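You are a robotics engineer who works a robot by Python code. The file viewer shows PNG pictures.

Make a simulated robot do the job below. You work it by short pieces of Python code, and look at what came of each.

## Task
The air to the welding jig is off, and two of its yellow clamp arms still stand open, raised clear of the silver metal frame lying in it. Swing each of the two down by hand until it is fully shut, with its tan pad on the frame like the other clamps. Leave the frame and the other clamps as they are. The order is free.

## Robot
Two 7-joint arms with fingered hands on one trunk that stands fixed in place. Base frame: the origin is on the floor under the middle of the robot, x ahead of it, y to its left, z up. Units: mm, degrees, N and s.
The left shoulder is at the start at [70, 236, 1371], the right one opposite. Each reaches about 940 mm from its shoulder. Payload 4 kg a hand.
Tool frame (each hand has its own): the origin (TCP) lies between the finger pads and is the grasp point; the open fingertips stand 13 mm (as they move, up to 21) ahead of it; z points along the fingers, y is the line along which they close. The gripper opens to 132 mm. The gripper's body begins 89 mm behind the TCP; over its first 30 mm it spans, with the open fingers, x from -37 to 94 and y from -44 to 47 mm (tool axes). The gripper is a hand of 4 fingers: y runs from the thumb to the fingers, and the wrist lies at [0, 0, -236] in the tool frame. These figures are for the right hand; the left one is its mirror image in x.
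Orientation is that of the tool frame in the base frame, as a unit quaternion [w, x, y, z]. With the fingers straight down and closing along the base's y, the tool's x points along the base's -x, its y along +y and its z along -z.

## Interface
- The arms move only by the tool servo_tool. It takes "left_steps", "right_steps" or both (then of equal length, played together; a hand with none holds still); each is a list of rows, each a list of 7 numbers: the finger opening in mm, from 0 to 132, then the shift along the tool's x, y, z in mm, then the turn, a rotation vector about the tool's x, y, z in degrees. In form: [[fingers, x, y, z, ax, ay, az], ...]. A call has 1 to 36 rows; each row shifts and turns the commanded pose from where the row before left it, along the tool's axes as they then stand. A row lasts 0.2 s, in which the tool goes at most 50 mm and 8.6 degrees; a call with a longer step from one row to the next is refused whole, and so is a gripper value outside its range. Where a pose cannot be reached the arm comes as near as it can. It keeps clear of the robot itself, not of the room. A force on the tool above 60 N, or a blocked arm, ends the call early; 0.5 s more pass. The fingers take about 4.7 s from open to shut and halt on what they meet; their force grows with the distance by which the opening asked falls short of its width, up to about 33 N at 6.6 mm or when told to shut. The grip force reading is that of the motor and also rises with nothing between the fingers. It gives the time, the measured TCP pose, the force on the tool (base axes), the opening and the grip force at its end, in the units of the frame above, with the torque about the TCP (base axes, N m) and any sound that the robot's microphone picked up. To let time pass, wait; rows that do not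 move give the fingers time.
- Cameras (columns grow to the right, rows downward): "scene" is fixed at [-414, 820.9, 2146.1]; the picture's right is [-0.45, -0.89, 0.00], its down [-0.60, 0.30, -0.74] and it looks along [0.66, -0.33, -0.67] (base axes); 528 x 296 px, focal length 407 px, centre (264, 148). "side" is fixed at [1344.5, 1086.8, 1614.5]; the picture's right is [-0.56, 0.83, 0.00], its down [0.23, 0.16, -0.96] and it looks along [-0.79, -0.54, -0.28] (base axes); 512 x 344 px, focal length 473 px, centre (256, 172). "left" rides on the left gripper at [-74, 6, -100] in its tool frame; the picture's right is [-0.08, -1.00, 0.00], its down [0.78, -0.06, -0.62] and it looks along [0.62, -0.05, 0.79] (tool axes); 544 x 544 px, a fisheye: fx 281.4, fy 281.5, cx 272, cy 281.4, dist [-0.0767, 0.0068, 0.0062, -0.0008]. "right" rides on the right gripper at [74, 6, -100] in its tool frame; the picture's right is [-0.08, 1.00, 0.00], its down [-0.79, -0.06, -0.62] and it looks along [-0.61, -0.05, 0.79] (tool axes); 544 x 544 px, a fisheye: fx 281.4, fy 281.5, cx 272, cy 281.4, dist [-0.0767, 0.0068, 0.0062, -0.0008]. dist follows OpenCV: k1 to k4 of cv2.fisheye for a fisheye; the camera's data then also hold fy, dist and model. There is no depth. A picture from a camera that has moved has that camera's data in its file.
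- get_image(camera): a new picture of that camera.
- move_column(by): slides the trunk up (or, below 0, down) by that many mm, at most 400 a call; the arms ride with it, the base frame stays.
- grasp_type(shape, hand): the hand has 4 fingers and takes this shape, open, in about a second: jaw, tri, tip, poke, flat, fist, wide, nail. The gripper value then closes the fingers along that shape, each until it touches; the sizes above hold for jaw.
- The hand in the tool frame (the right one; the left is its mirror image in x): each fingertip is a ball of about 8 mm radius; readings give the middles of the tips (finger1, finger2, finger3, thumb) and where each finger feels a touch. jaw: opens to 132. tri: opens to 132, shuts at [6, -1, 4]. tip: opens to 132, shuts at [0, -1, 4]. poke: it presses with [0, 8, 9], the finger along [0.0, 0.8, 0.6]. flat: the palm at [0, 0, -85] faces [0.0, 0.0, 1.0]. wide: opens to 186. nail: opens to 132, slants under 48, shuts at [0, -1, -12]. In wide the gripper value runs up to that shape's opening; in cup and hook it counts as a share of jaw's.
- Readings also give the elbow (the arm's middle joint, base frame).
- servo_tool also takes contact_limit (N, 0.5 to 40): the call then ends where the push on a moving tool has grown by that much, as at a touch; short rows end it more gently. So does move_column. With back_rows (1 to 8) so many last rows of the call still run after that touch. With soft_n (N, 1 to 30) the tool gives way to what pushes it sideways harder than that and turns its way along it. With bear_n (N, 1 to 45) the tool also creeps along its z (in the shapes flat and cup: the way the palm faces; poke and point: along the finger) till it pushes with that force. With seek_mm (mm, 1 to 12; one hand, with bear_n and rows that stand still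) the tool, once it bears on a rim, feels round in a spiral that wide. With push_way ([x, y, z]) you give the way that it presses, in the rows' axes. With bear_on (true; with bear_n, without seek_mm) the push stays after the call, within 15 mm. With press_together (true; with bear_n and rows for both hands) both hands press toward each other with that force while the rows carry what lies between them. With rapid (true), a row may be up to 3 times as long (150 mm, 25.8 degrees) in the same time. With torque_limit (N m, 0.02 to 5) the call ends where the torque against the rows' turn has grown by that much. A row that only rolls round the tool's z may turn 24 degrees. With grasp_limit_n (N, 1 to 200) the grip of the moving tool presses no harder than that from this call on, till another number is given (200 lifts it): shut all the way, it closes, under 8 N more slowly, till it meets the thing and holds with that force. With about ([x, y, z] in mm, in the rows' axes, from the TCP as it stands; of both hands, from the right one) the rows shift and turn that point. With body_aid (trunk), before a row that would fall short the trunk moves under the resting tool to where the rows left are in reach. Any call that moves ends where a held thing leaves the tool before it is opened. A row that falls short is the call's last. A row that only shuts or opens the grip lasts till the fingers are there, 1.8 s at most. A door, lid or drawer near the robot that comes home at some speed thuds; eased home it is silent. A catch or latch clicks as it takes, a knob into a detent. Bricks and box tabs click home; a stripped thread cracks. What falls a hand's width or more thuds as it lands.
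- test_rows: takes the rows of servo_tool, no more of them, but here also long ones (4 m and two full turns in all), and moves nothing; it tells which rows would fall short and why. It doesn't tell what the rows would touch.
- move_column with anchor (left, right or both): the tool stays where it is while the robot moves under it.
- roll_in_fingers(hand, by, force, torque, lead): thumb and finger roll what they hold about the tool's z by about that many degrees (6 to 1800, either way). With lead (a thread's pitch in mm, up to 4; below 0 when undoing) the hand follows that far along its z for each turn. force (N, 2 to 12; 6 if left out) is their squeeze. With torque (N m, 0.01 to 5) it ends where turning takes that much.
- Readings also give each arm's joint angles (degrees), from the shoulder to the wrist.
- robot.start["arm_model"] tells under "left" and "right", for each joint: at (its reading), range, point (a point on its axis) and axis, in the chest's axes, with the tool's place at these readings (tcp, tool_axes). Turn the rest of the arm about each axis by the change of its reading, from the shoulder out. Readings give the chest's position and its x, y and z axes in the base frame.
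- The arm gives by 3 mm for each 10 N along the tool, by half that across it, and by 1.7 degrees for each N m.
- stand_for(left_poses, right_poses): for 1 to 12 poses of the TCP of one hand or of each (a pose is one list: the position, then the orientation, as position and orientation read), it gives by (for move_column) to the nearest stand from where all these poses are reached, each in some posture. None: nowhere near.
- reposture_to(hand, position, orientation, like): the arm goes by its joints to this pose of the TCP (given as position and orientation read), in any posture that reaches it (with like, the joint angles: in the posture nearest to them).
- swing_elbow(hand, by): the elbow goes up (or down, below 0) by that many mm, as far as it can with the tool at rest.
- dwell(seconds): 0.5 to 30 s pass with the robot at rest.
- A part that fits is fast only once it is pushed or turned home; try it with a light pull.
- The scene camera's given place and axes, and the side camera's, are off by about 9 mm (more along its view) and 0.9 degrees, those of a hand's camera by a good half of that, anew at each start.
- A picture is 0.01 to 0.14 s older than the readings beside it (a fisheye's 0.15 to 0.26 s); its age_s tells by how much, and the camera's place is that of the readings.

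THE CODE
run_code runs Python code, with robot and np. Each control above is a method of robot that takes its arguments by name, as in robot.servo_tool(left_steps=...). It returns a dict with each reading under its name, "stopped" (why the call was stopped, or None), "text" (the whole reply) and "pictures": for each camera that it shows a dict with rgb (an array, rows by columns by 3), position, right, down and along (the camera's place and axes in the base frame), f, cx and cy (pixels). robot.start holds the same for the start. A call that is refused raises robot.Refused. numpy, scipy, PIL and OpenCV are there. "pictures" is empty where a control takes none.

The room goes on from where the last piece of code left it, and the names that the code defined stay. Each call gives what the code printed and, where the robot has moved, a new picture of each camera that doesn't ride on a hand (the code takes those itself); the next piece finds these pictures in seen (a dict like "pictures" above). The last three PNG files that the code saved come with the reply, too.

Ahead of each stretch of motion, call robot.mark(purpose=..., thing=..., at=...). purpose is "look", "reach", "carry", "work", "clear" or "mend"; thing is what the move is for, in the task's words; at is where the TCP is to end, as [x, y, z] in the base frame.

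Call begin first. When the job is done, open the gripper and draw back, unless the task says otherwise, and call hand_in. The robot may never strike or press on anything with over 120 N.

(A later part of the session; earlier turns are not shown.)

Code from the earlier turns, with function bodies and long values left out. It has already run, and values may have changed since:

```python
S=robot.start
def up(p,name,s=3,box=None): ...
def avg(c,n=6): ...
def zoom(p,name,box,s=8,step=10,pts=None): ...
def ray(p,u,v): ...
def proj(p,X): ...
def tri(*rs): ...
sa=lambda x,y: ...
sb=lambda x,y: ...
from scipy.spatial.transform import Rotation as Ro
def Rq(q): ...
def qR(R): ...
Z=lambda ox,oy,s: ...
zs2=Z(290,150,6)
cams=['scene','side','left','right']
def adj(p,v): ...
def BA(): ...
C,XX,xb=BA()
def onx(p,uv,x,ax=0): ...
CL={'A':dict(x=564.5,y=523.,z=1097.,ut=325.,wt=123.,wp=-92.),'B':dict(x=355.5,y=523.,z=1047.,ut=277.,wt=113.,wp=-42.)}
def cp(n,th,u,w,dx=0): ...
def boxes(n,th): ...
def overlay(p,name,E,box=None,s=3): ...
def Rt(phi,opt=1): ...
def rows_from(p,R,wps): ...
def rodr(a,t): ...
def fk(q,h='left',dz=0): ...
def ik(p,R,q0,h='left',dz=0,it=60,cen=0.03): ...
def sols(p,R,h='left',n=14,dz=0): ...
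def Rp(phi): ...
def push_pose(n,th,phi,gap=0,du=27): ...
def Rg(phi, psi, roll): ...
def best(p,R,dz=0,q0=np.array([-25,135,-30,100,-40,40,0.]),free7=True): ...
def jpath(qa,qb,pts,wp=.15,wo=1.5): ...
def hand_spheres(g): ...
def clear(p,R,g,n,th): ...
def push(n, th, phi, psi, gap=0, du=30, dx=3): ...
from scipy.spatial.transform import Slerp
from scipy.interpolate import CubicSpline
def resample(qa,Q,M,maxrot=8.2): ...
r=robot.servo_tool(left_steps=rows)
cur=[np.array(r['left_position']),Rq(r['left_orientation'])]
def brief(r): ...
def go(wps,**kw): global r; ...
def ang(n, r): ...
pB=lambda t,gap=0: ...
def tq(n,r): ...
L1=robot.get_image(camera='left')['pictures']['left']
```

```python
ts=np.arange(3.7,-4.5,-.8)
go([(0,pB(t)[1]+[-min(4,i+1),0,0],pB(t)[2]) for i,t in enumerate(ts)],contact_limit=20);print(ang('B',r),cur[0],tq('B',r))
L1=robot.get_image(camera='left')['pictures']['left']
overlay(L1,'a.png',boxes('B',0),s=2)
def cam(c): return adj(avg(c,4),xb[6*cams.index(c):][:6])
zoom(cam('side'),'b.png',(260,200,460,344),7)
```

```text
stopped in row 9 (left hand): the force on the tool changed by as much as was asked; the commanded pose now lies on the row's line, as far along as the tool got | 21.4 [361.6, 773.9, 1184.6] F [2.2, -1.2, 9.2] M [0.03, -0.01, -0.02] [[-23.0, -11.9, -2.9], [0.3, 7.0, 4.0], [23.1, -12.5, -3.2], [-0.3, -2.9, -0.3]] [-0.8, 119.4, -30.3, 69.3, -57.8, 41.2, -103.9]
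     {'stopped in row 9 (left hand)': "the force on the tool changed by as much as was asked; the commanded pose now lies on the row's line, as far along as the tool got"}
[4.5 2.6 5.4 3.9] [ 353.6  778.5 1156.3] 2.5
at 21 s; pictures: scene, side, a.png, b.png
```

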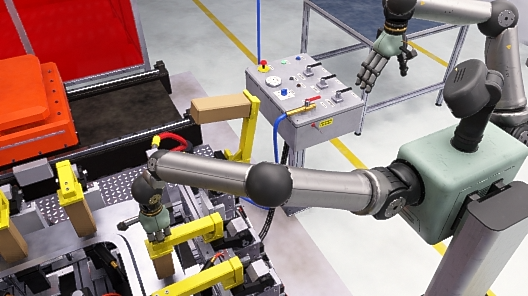

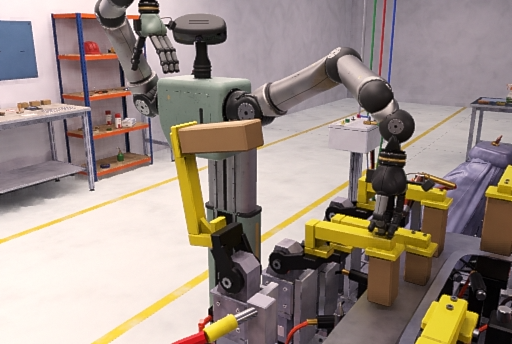

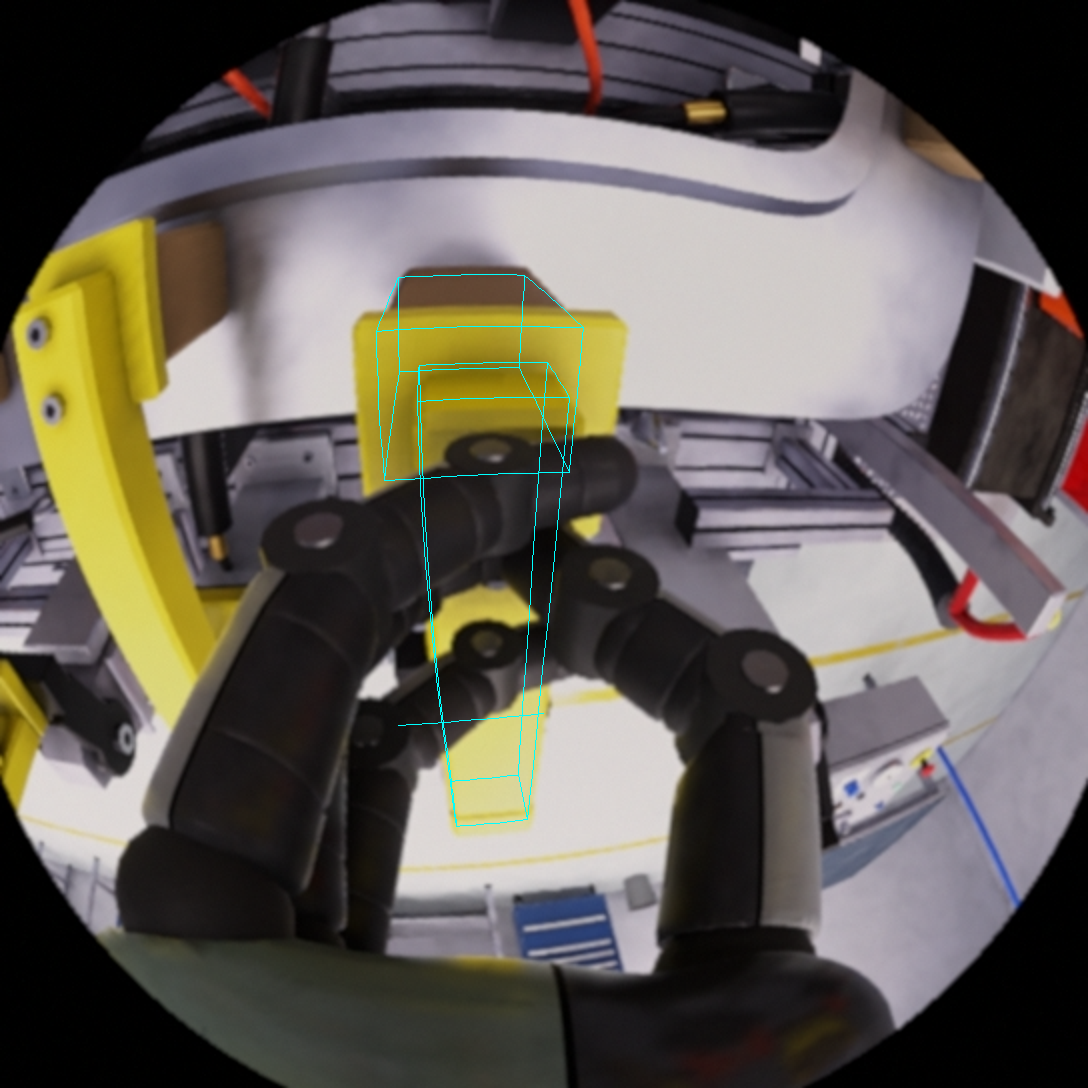

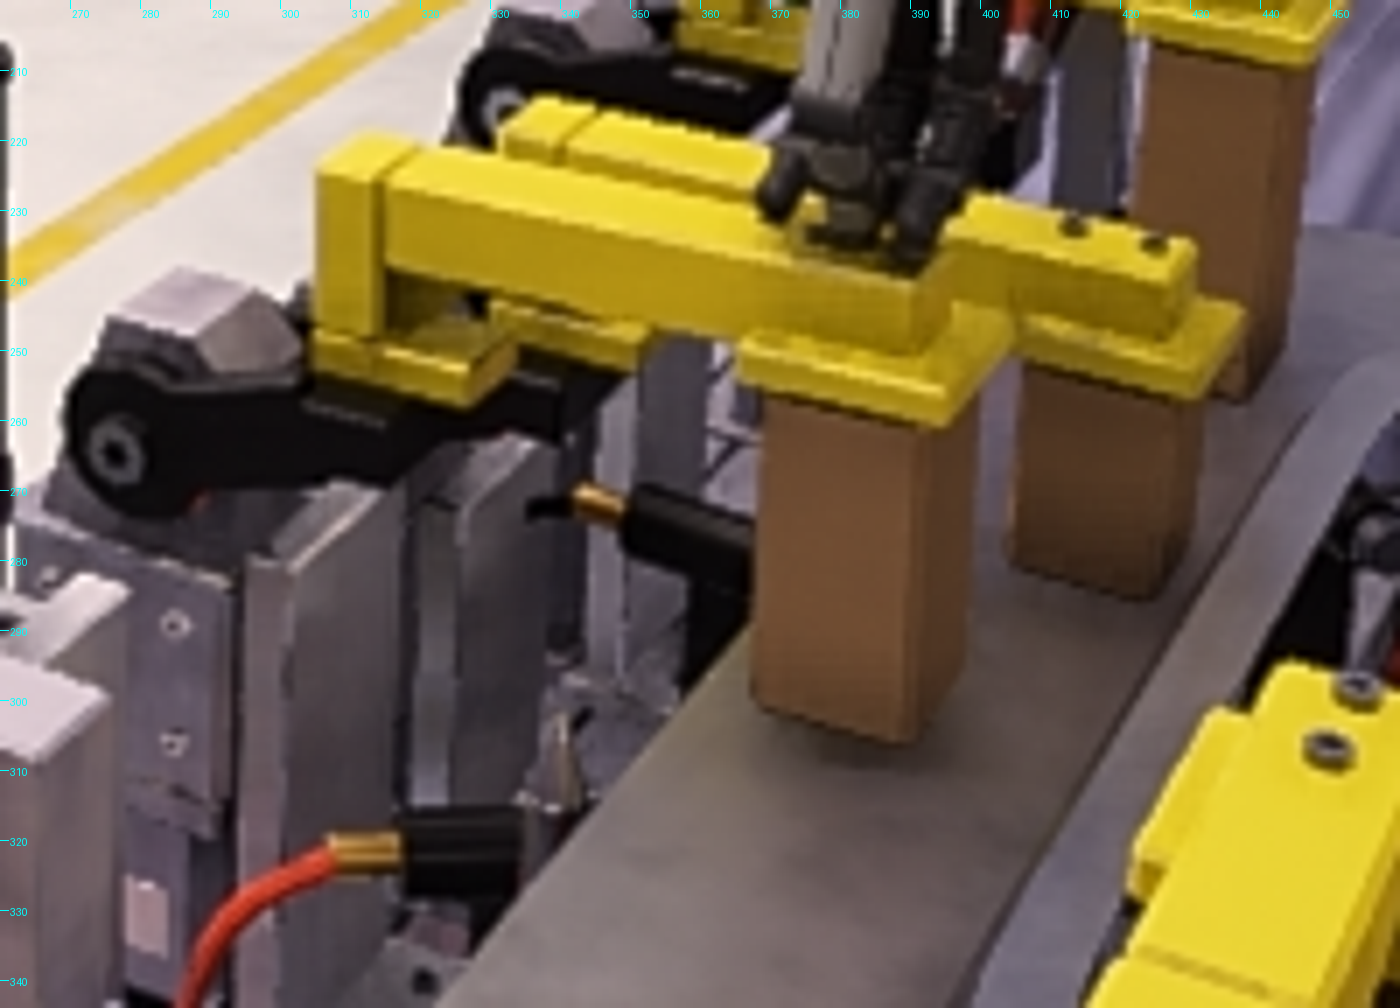

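```python
z7=Z(260,200,7)
for nm,uv,x in [('pad in',(752,703),384.5),('pad out',(908,745),384.5),('elbow top',(318,165),371.5),('tip top',(915,282),371.5)]:
    print(nm,onx(C['side'],z7(*uv),x))
for nm,uv,x in [('C pad in',(1007,562),236),('C pad out',(1150,600),236),('C elbow top',(500,125),223),('C tip top',(1175,272),223)]:
    print(nm,onx(C['side'],z7(*uv),x))
print(r['text'])
```

```text
pad in [ 384.5  756.5 1011.6]
pad out [ 384.5  809.3 1014. ]
elbow top [ 371.5  581.8 1160.7]
tip top [ 371.5  794.9 1169.5]
C pad in [ 236.   797.1 1007.2]
C pad out [ 236.   847.9 1007.8]
C elbow top [ 223.   584.5 1126.4]
C tip top [ 223.   841.4 1128.1]
clock: 21.4
left_position: [361.6, 773.9, 1184.6]
left_orientation: [0.068, -0.7, 0.708, -0.064]
left_ft_force: [2.2, -1.2, 9.2]
left_moment: [0.03, -0.01, -0.02]
left_gripper_width: 0.2
left_gripper_force: 33.2
left_shape: jaw
left_fingertips: [[-23.0, -11.9, -2.9], [0.3, 7.0, 4.0], [23.1, -12.5, -3.2], [-0.3, -2.9, -0.3]]
left_joint angles: [-0.8, 119.4, -30.3, 69.3, -57.8, 41.2, -103.9]
left_elbow: [99.5, 546.4, 1529.8]
right_position: [333.6, 47.5, 1515.4]
right_orientation: [-0.003, 0.001, 1.0, 0.0]
right_ft_force: [1.3, -0.9, 0.0]
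right_moment: [0.02, 0.02, 0.03]
right_gripper_width: 131.7
right_gripper_force: 0.1
right_shape: jaw
right_fingertips: [[23.3, 74.2, 5.5], [-0.3, 74.5, 5.5], [-23.4, 74.0, 5.5], [0.0, -75.2, 3.7]]
right_joint angles: [153.8, 3.8, -116.2, 78.2, 83.8, 115.1, -125.9]
right_elbow: [233.8, -232.8, 1678.3]
left joints allow a turn about the tool's z of: [160.0, -290.0]
trunk travel left (down, up): [-851.0, 89.0]
chest position: [3.0, 1.4, 1371.5]
chest axes: [[1.0, 0.0001, -0.0019], [-0.0001, 1.0, -0.0014], [0.0019, 0.0014, 1.0]]
stopped in row 9 (left hand): the force on the tool changed by as much as was asked; the commanded pose now lies on the row's line, as far along as the tool got
at 21 s; pictures: none, as the robot has not moved
```

```python
def sync(): cur[:]=[np.array(r['left_position']),Rq(r['left_orientation'])]
sync();pp,RR=cur
go([(0,pp+np.array([-.05,.2,-1])*d,RR) for d in np.arange(3,24.1,3)],contact_limit=38);print(ang('B',r),cur[0],tq('B',r))
L1=robot.get_image(camera='left')['pictures']['left']
overlay(L1,'a.png',boxes('B',0),s=2)
zoom(cam('side'),'b.png',(260,200,460,344),7)
```

```text
None | 23.5 [359.0, 775.5, 1181.1] F [-3.4, -6.3, 40.5] M [0.12, -0.28, -0.03] [[-22.7, -2.6, 2.5], [-0.5, 4.0, 1.5], [23.4, -1.9, 1.9], [-0.1, -9.1, 1.0]] [-0.9, 118.2, -30.8, 68.5, -56.4, 40.4, -104.1]
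     {'left_touch': [[-26.4, -4.6, 11.4], [-1.7, 0.1, 6.4], [19.3, -5.8, 11.7], [-3.2, -7.0, 7.6]]}
[2.4 2.4 2.8 3.1] [ 360.4  778.7 1160.6] 11.19
at 24 s; pictures: scene, side, a.png, b.png
```

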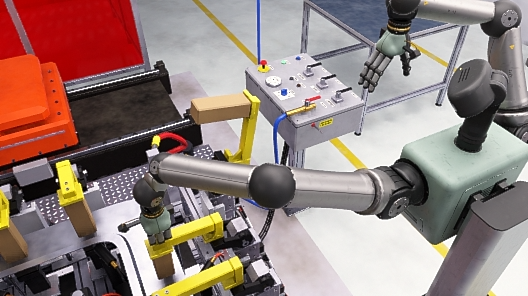

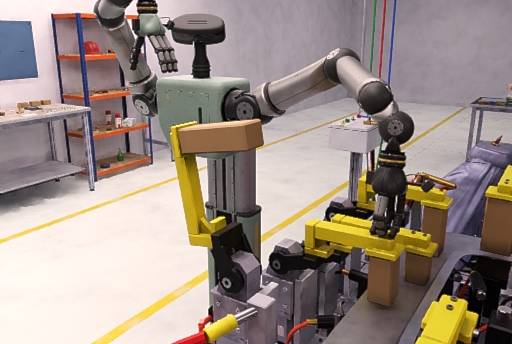

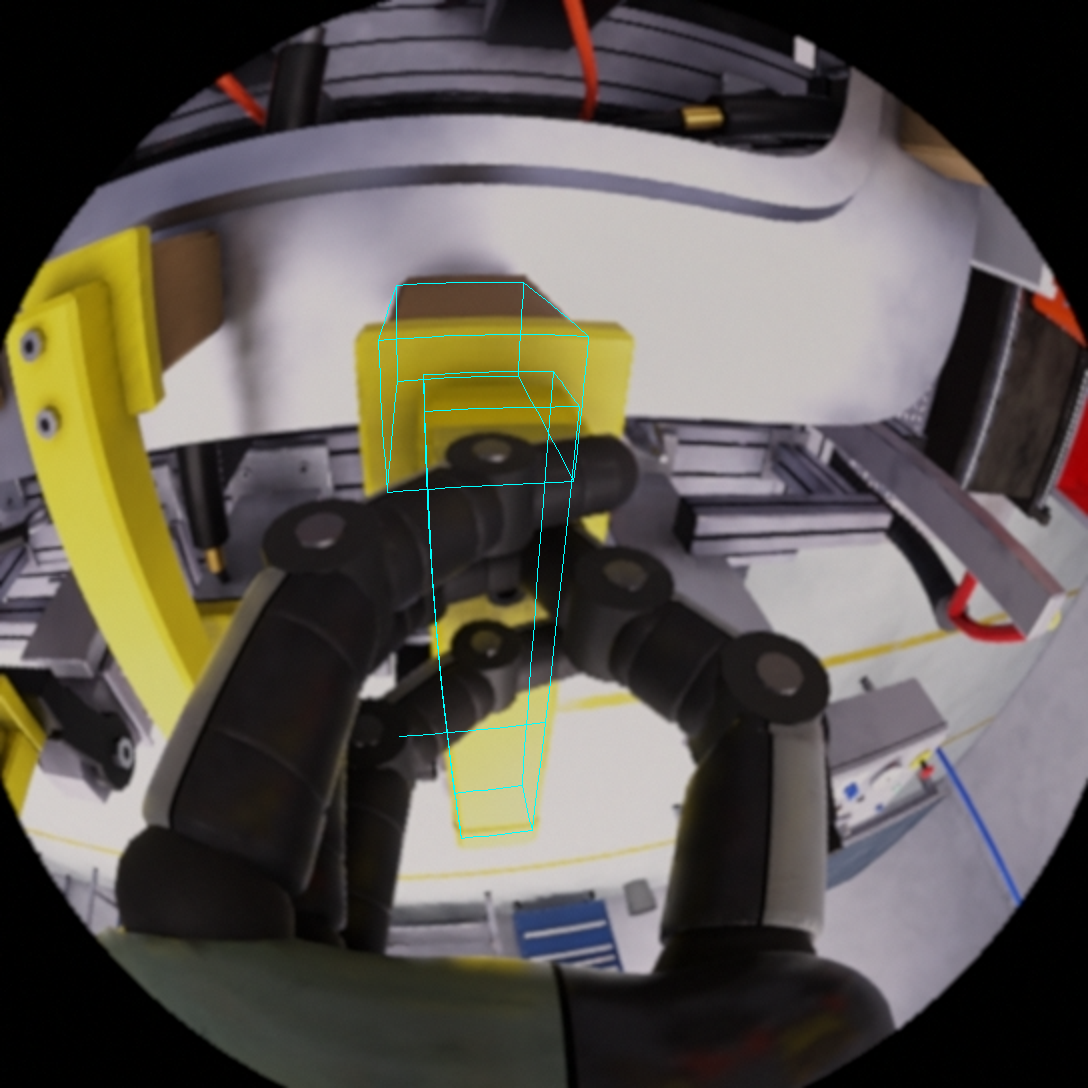

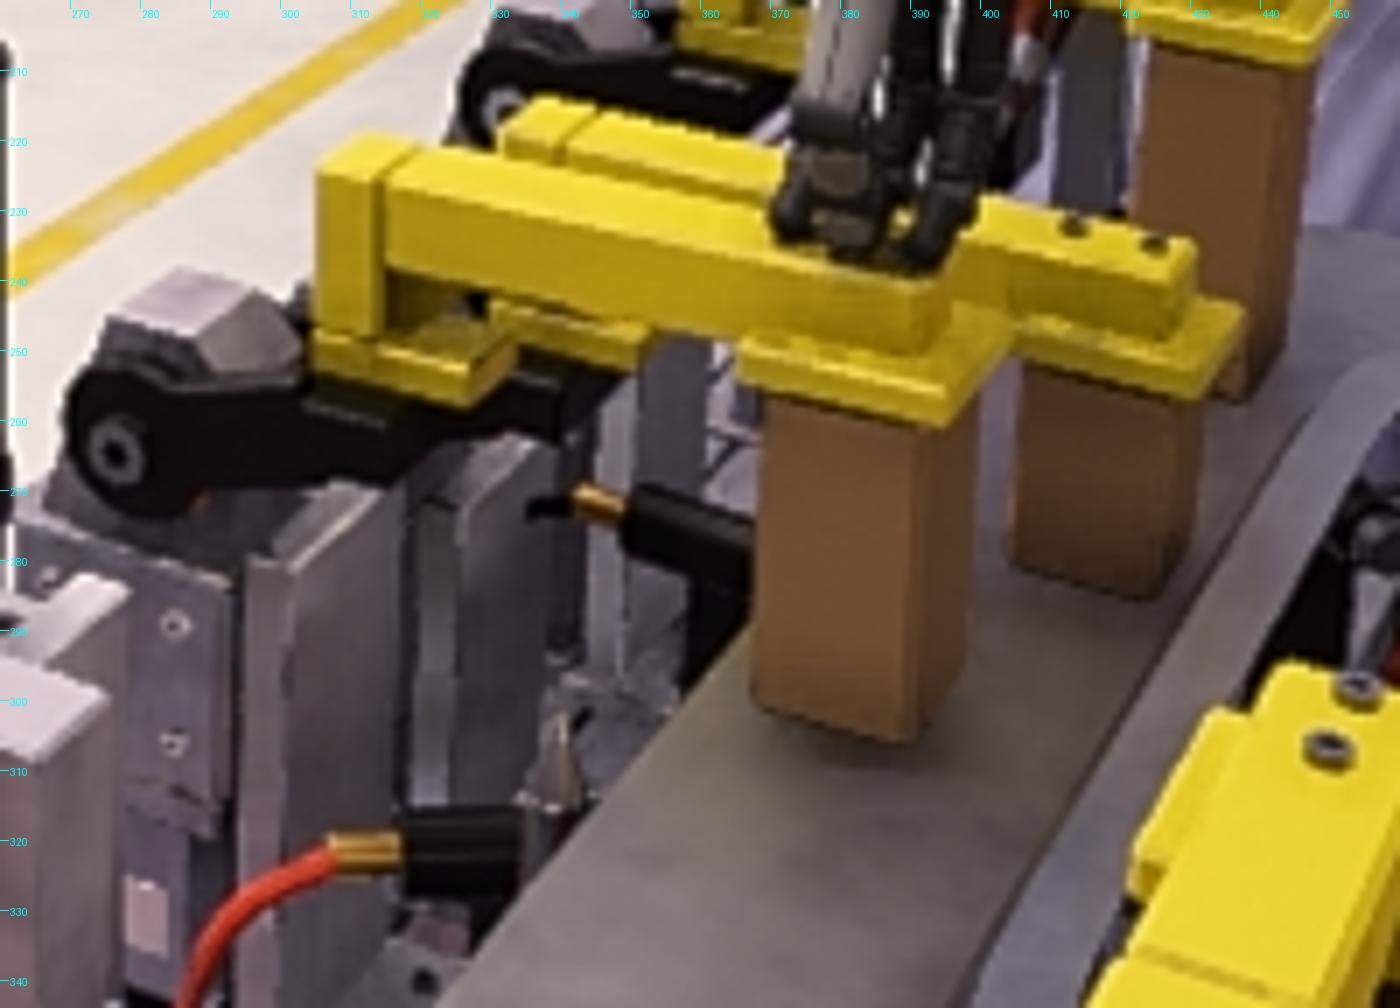

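```python
sd=adj(avg('side',10),xb[6:12]);sc=adj(avg('scene',10),xb[:6]);L2=avg('left',6)
def enh(p,g=1.0,lo_=0,hi_=255):
    q=dict(p);q['rgb']=(255*np.clip((p['rgb'].astype(float)-lo_)/(hi_-lo_),0,1)**g).astype(np.uint8);return q
zoom(enh(sd,1,20,150),'a.png',(340,230,512,340),9)
zoom(sc,'b.png',(60,190,260,296),8)
zoom(L2,'c.png',(0,60,330,260),5)
for nm,uv,x in [('E elbow',zs2(412,178),-20),('E tip',zs2(922,262),-20)]: print(nm,onx(C['side'],uv,x))
```

```text
E elbow [ -20.   563.2 1168.7]
E tip [ -20.   819.1 1170.6]
at 24 s; pictures: a.png, b.png, c.png
```

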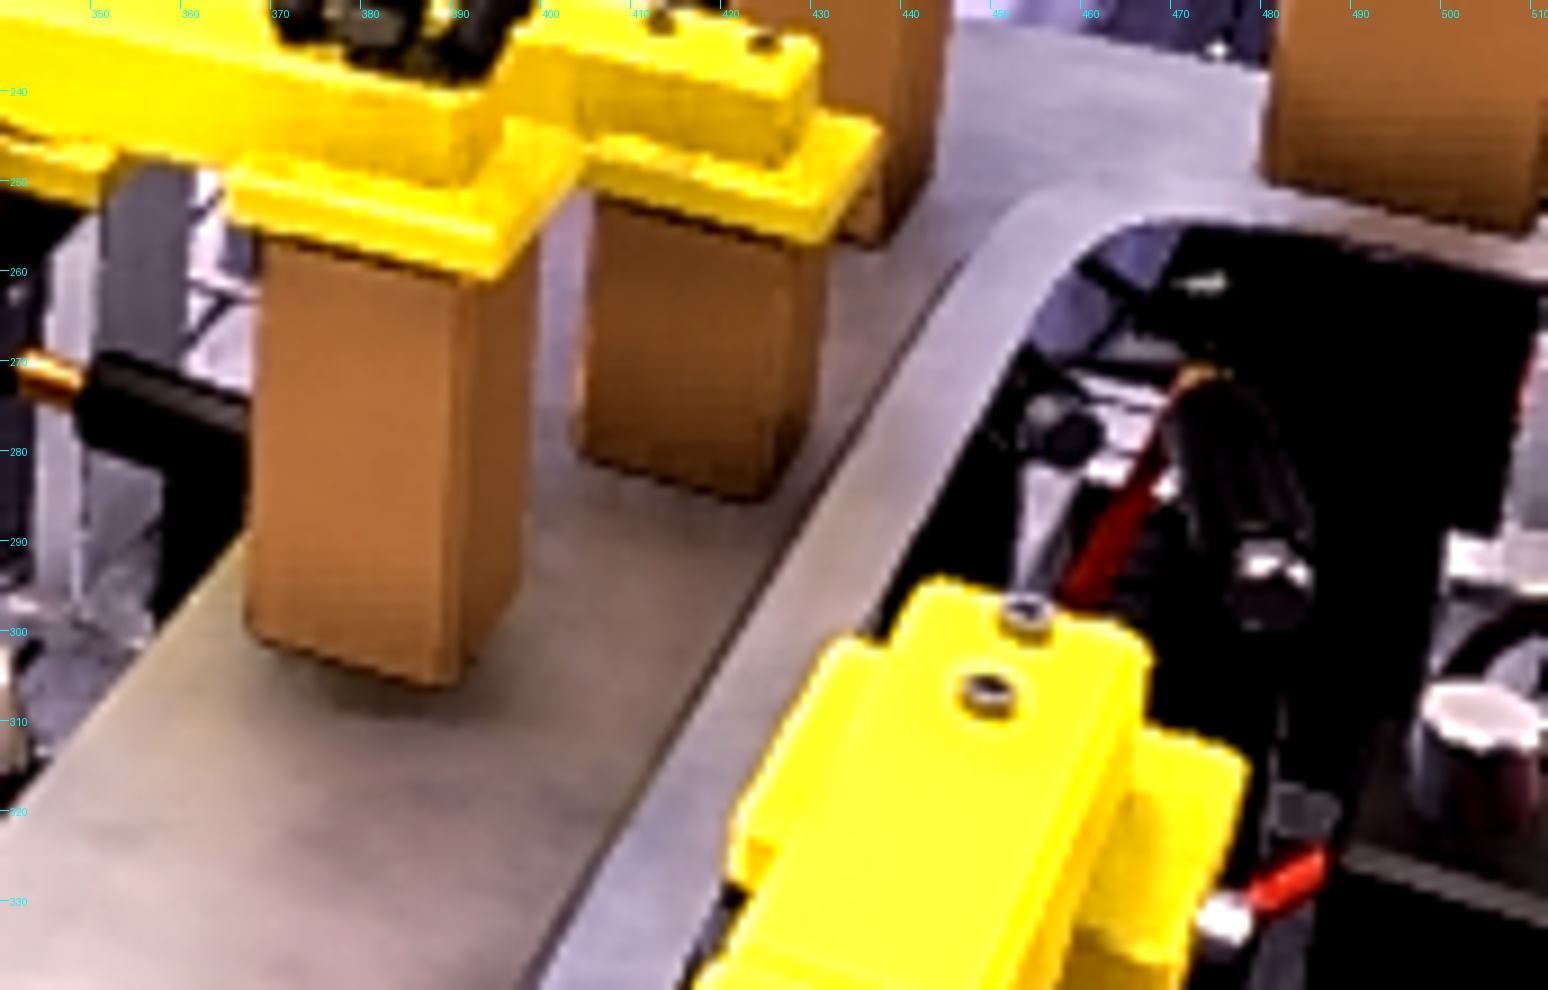

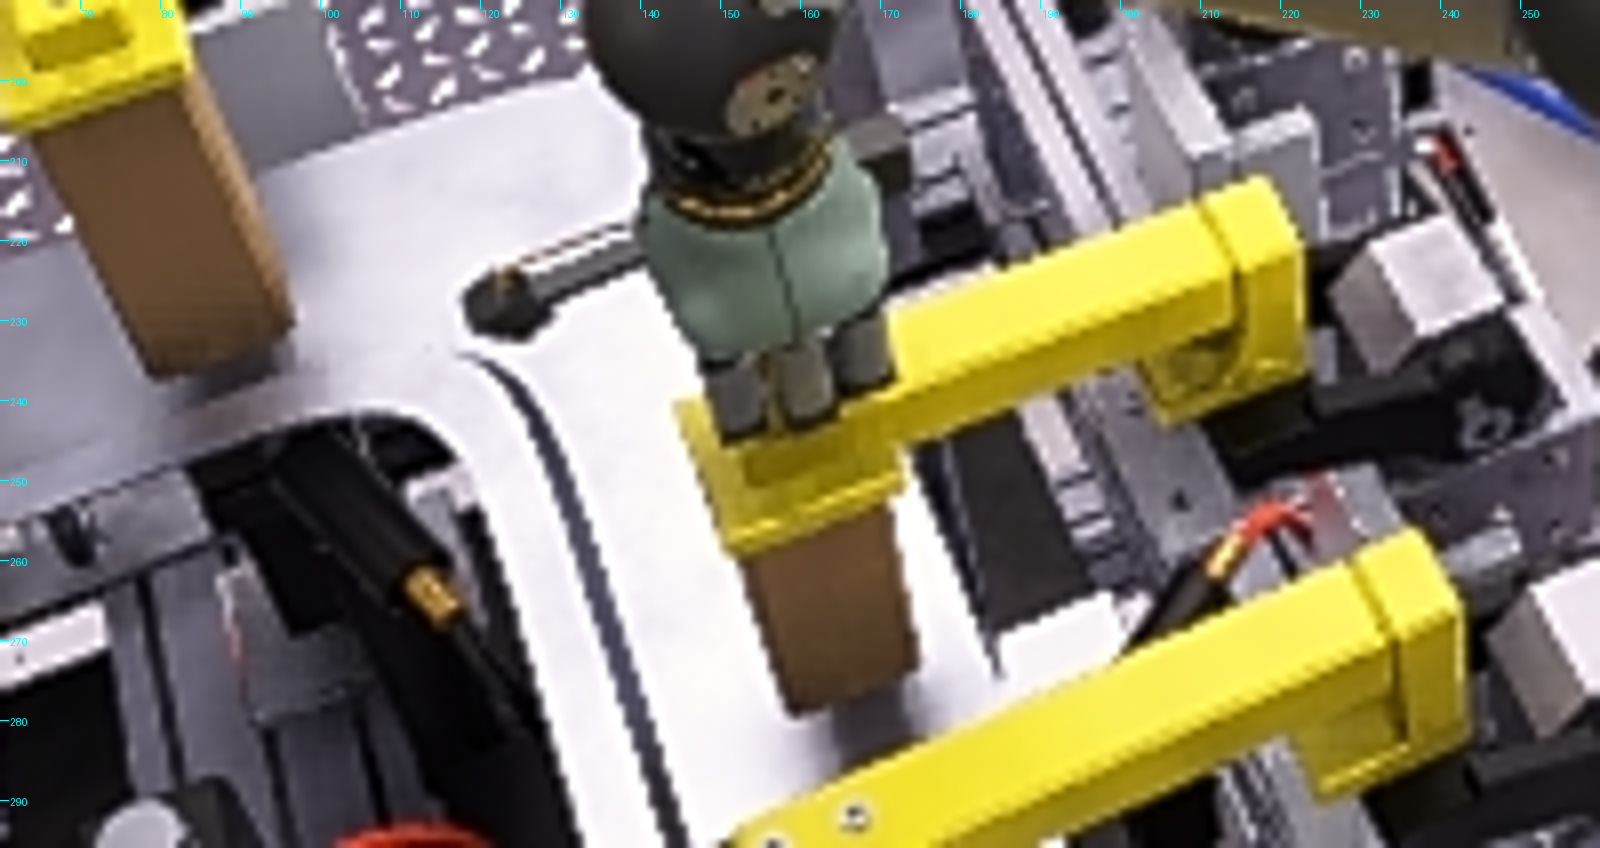

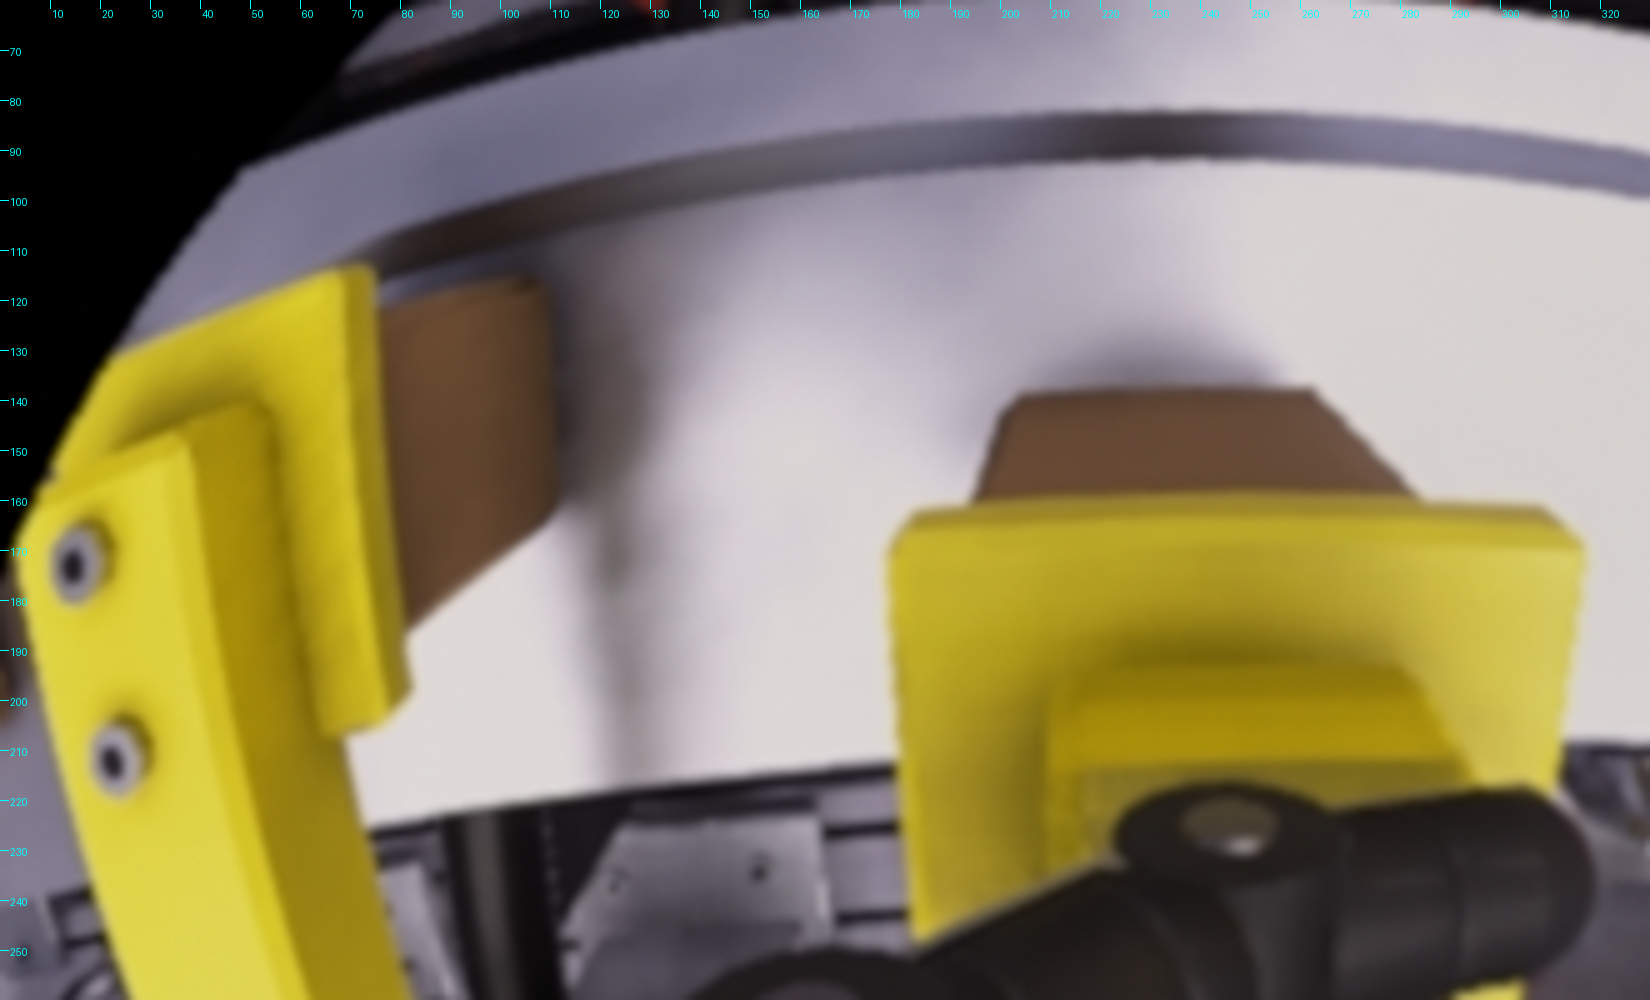

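```python
z9=Z(340,230,9);z8=Z(60,190,8);z5=Z(0,60,5)
def yz(rs):
    A=[];b=[]
    for o,d in rs:
        n=np.array([-d[2],d[1]]);n/=np.linalg.norm(n);A.append(n);b.append(n@o[1:])
    x=np.linalg.lstsq(np.array(A),np.array(b),rcond=None)[0];return x,np.array(A)@x-b
print('outer',yz([ray(sd,*z9(245,540)),ray(sd,*z9(0,825)),ray(sc,*z8(910,460)),ray(sc,*z8(993,665)),ray(L2,*z5(890,762)),ray(L2,*z5(400,826))]))
print('step foot',yz([ray(sd,*z9(520,985)),ray(sd,*z9(780,555)),ray(sc,*z8(690,840)),ray(sc,*z8(560,445)),ray(L2,*z5(1150,158)),ray(L2,*z5(800,185))]))
print('step top',yz([ray(sd,*z9(540,985)),ray(sd,*z9(793,555)),ray(sc,*z8(668,840)),ray(sc,*z8(540,445)),ray(L2,*z5(1150,110)),ray(L2,*z5(800,138))]))
print('inner',yz([ray(sd,*z9(870,630)),ray(sd,*z9(1020,335)),ray(sc,*z8(585,840)),ray(sc,*z8(485,520))]))
print('B pad outer edge',yz([ray(sd,*z9(447,687)),ray(sd,*z9(518,592)),ray(sc,*z8(788,716)),ray(L2,*z5(1170,388))]))
```

```text
outer (array([ 732.2, 1000.4]), array([-0.4,  0.8, -0. ,  0.2, -0.2, -0.3]))
step foot (array([ 860.1, 1007.3]), array([ 0. , -0.1,  1.9, -1. , -0.5, -0.4]))
step top (array([ 868.1, 1020.9]), array([-0.5,  0.2,  3.1,  0.2, -1.7, -1.3]))
inner (array([ 894. , 1025.4]), array([-1.3,  1.3,  1.7, -1.7]))
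B pad outer edge (array([ 812., 1019.]), array([ 0.6, -0.2,  1.1, -1.6]))
at 24 s; pictures: none, as the robot has not moved
```

```python
pp,RR=cur
go([(0,pp+np.array([0,.45,-1])*d,RR) for d in (2,4,6,8.)]);print(ang('B',r),cur[0],tq('B',r))
sd2=cam('side')
zoom(enh(sd2,1,20,150),'a.png',(340,230,512,340),9)
```

```text
None | 24.8 [361.0, 775.4, 1179.4] F [-4.2, -13.2, 53.9] M [0.05, -0.39, -0.13] [[-22.8, -0.6, 3.3], [-0.8, 4.3, 2.0], [22.4, -0.3, 2.5], [-0.2, -7.1, 1.7]] [-1.2, 117.7, -30.8, 67.5, -55.7, 40.8, -104.6]
     {'left_touch': [[-26.4, -3.8, 11.0], None, [20.0, -2.1, 12.2], [-2.6, -6.9, 9.6]]}
[1.8 1.9 2.1 2.5] [ 360.4  782.3 1152.6] 15.4
at 25 s; pictures: scene, side, a.png
```

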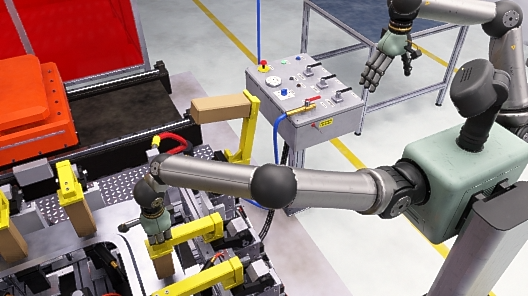

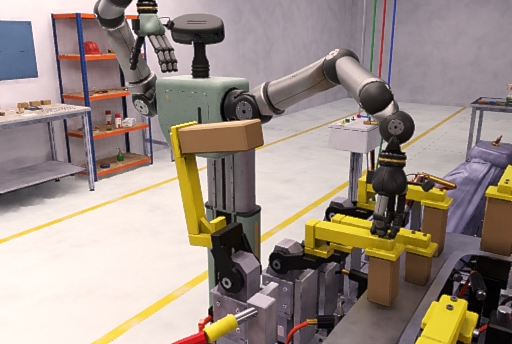

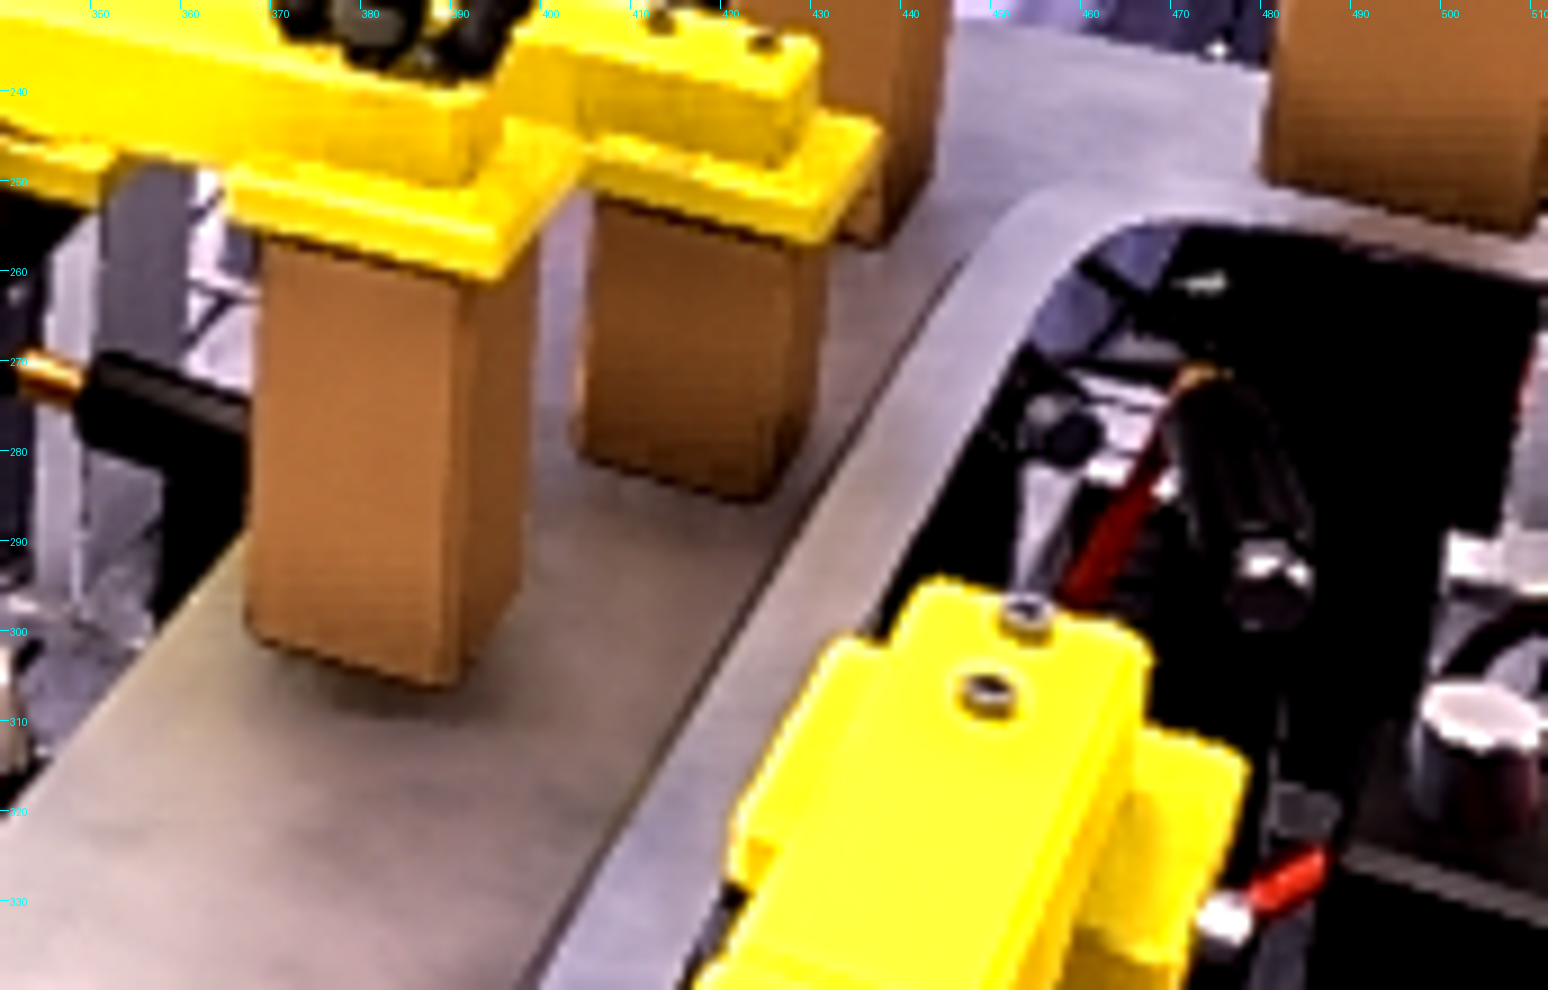

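```python
def pA(t,gap=0):
    tt=max(t,0)
    return (0,*push('A',t,np.interp(tt,[0,50,100],[3,15,18]),np.interp(tt,[0,50,100],[28,24,35]),gap,du=34,dx=4))
_,pa,Ra=pA(100,22);print(pa)
def spline(pts,R0_,R1_,n,g=0,r0=0.1):
    pts=np.array(pts,float);d=np.r_[0,np.cumsum(np.linalg.norm(np.diff(pts,axis=0),axis=1))];cs=CubicSpline(d/d[-1],pts,bc_type='natural')
    t=np.linspace(0,1,n+1)[1:];s=.85*(3*t**2-2*t**3)+.15*t
    sl=Slerp([0,1],Ro.from_matrix([R0_,R1_]))
    return [(g,cs(x),sl(np.clip((x-r0)/(1-r0),0,1)).as_matrix()) for x in s]
tr=spline([cur[0],[362,772,1205],[372,720,1270],[410,540,1340],[455,350,1362],[510,290,1362],pa],cur[1],Ra,24)
q=np.array(r['left_joint angles'])
for g,p,R in tr:
    q,a,b=ik(p,R,q,it=20);print(p,clear(p,R,0,'A',100),clear(p,R,0,'B',2),q,fk(q)[2][4],fk(q)[2][5])
print(np.linalg.norm(np.array(rows_from(*cur,tr))[:,1:4],axis=1).max())
print(robot.test_rows(left_steps=rows_from(*cur,tr+[pA(t) for t in list(range(100,-1,-10))+[-3]]))['text'])
```

```text
[ 567.6  297.6 1358.6]
[ 360.5  781.5 1159.7] 246.5 -11.0 [  -4.5  117.6  -30.3   67.4  -54.2   41.5 -103.2] [ 316.7  729.6 1451.6] [ 316.5  780.5 1391.9]
[ 360.7  779.8 1172.3] 245.7 -8.0 [  -4.4  119.2  -31.    67.8  -53.7   43.  -102.5] [ 316.9  726.3 1462.7] [ 316.8  778.9 1404.5]
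[ 361.2  776.7 1189.5] 244.6 6.2 [  -4.2  121.4  -31.5   68.4  -53.6   44.7 -101.8] [ 317.4  721.3 1478.2] [ 317.2  775.7 1421.7]
[ 362.4  769.9 1210. ] 235.3 26.3 [  -3.5  123.8  -31.8   69.5  -54.    46.4 -101. ] [ 318.3  712.9 1497.1] [ 318.4  769.  1442.2]
[ 364.7  757.2 1232.2] 221.1 49.0 [ -0.2 126.3 -32.2  72.8 -54.7  46.1 -99.5] [ 315.5  697.7 1518.2] [ 317.8  754.2 1463.8]
[ 368.4  737.7 1254.6] 203.6 72.2 [  4.4 128.7 -32.1  77.9 -55.8  44.3 -97.3] [ 310.5  675.6 1539.8] [ 316.8  731.6 1485.1]
[ 373.6  712.6 1275.6] 184.0 93.8 [  9.1 131.  -31.   83.7 -57.2  42.  -94.3] [ 305.7  648.1 1559.8] [ 316.8  702.9 1504.7]
[ 380.1  683.4 1294. ] 160.5 112.7 [ 13.3 132.7 -28.9  89.8 -58.6  39.5 -90.5] [ 301.2  616.7 1576.8] [ 317.7  669.9 1521.6]
[ 387.6  650.6 1309.6] 131.4 129.1 [ 17.1 133.8 -26.   96.1 -60.2  36.7 -85.9] [ 297.   582.1 1590.3] [ 319.4  633.2 1535.1]
[ 395.6  615.  1322.1] 106.2 143.0 [ 20.2 134.3 -22.2 102.4 -61.7  34.  -80.5] [ 293.   545.  1600.2] [ 321.3  593.6 1545.4]
[ 403.3  577.4 1332.1] 90.8 155.8 [ 22.4 134.4 -17.7 108.6 -63.   31.4 -74.5] [ 288.9  506.3 1606.9] [ 322.8  552.  1552.8]
[ 410.2  539.  1340.2] 85.2 170.0 [ 23.5 134.3 -12.6 114.5 -64.1  29.2 -67.9] [ 284.1  466.9 1610.9] [ 323.5  509.6 1558. ]
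[ 415.7  500.8 1347. ] 81.1 185.6 [ 23.4 134.2  -6.8 120.  -64.9  27.5 -60.9] [ 278.7  427.7 1613. ] [ 322.9  467.3 1561.7]
[ 421.3  463.  1352.5] 76.9 205.9 [ 21.9 134.3  -0.2 124.6 -65.3  26.2 -53.6] [ 273.9  389.3 1613.5] [ 322.5  425.8 1563.9]
[ 428.5  426.2 1356.8] 71.2 229.6 [ 18.7 134.9   7.1 128.3 -65.3  25.  -46.2] [ 271.4  352.  1612.6] [ 323.9  385.4 1564.7]
[ 438.4  390.7 1359.8] 62.6 255.1 [ 14.  136.3  15.  130.7 -65.   23.8 -39. ] [ 272.9  316.3 1610.8] [ 328.4  346.4 1564.2]
[ 451.8  356.7 1361.7] 54.8 278.8 [  8.2 138.4  22.8 131.7 -64.8  22.5 -32.4] [ 279.1  282.4 1608.6] [ 336.8  309.3 1562.6]
[ 468.7  325.5 1362.6] 57.4 295.5 [  1.8 141.   29.9 131.1 -64.9  20.8 -26.9] [ 290.3  250.9 1606.1] [ 349.   275.3 1560.1]
[ 488.4  302.1 1362.7] 55.8 309.8 [ -4.2 143.5  35.4 129.2 -65.7  18.7 -23.7] [ 305.9  226.4 1603.7] [ 364.5  249.3 1556.9]
[ 509.3  290.2 1362. ] 46.5 319.7 [ -9.2 144.9  38.9 126.5 -66.8  16.2 -23. ] [ 324.2  212.6 1601.5] [ 381.9  235.2 1553.3]
[ 529.8  288.7 1361. ] 34.9 325.0 [-13.1 145.3  40.5 123.5 -67.8  13.6 -24.2] [ 343.1  209.1 1599.4] [ 399.3  232.  1549.6]
[ 547.3  291.9 1359.9] 27.1 328.1 [-16.  145.2  41.4 120.9 -68.4  11.4 -26. ] [ 359.6  210.6 1597.7] [ 414.4  233.7 1546.4]
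[ 560.2  295.4 1359.1] 22.9 330.3 [-18.1 145.   42.  118.9 -68.9   9.8 -27.5] [ 371.9  213.  1596.4] [ 425.6  236.2 1544.1]
[ 567.6  297.6 1358.6] 19.4 331.7 [-19.4 144.8  42.5 117.7 -69.3   8.8 -28.4] [ 379.   214.6 1595.6] [ 432.1  237.8 1542.7]
39.815743592041045
every row is in reach
left fingertips at the last pose, as now bent (base frame): [[569.0, 845.0, 1213.0], [564.0, 822.0, 1211.0], [568.0, 799.0, 1211.0], [574.0, 822.0, 1216.0]]
at 25 s; pictures: scene, side
```

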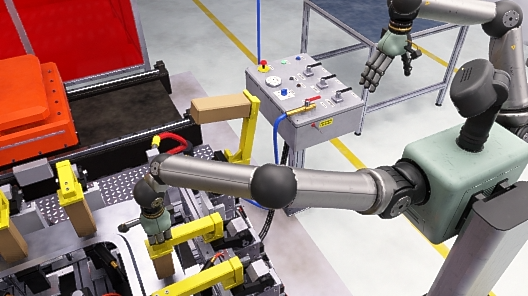

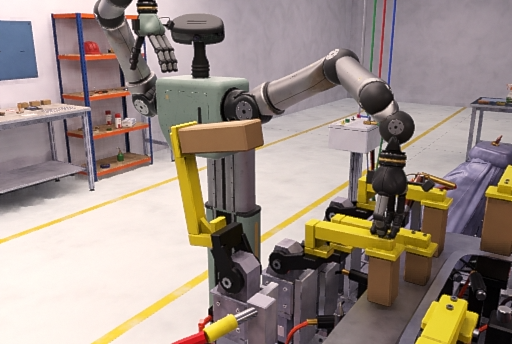

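```python
robot.mark(purpose='reach',thing='farther open yellow clamp arm',at=[float(v) for v in pa])
go(tr);print(cur[0])
L1=robot.get_image(camera='left')['pictures']['left']
overlay(L1,'a.png',boxes('A',100)+boxes('B',2),s=2)
zoom(cam('side'),'b.png',(260,200,460,344),7)
```

```text
None | 30.1 [567.6, 299.2, 1353.7] F [0.2, 0.2, -0.1] M [0.01, 0.01, 0.01] [[-22.8, 2.5, 4.8], [-0.1, 8.4, 5.9], [23.0, 2.4, 4.9], [0.0, -6.0, 1.6]] [-19.3, 144.4, 42.3, 118.5, -69.1, 8.8, -27.9]
     {}
[ 567.6  297.6 1358.6]
at 30 s; pictures: scene, side, a.png, b.png
```

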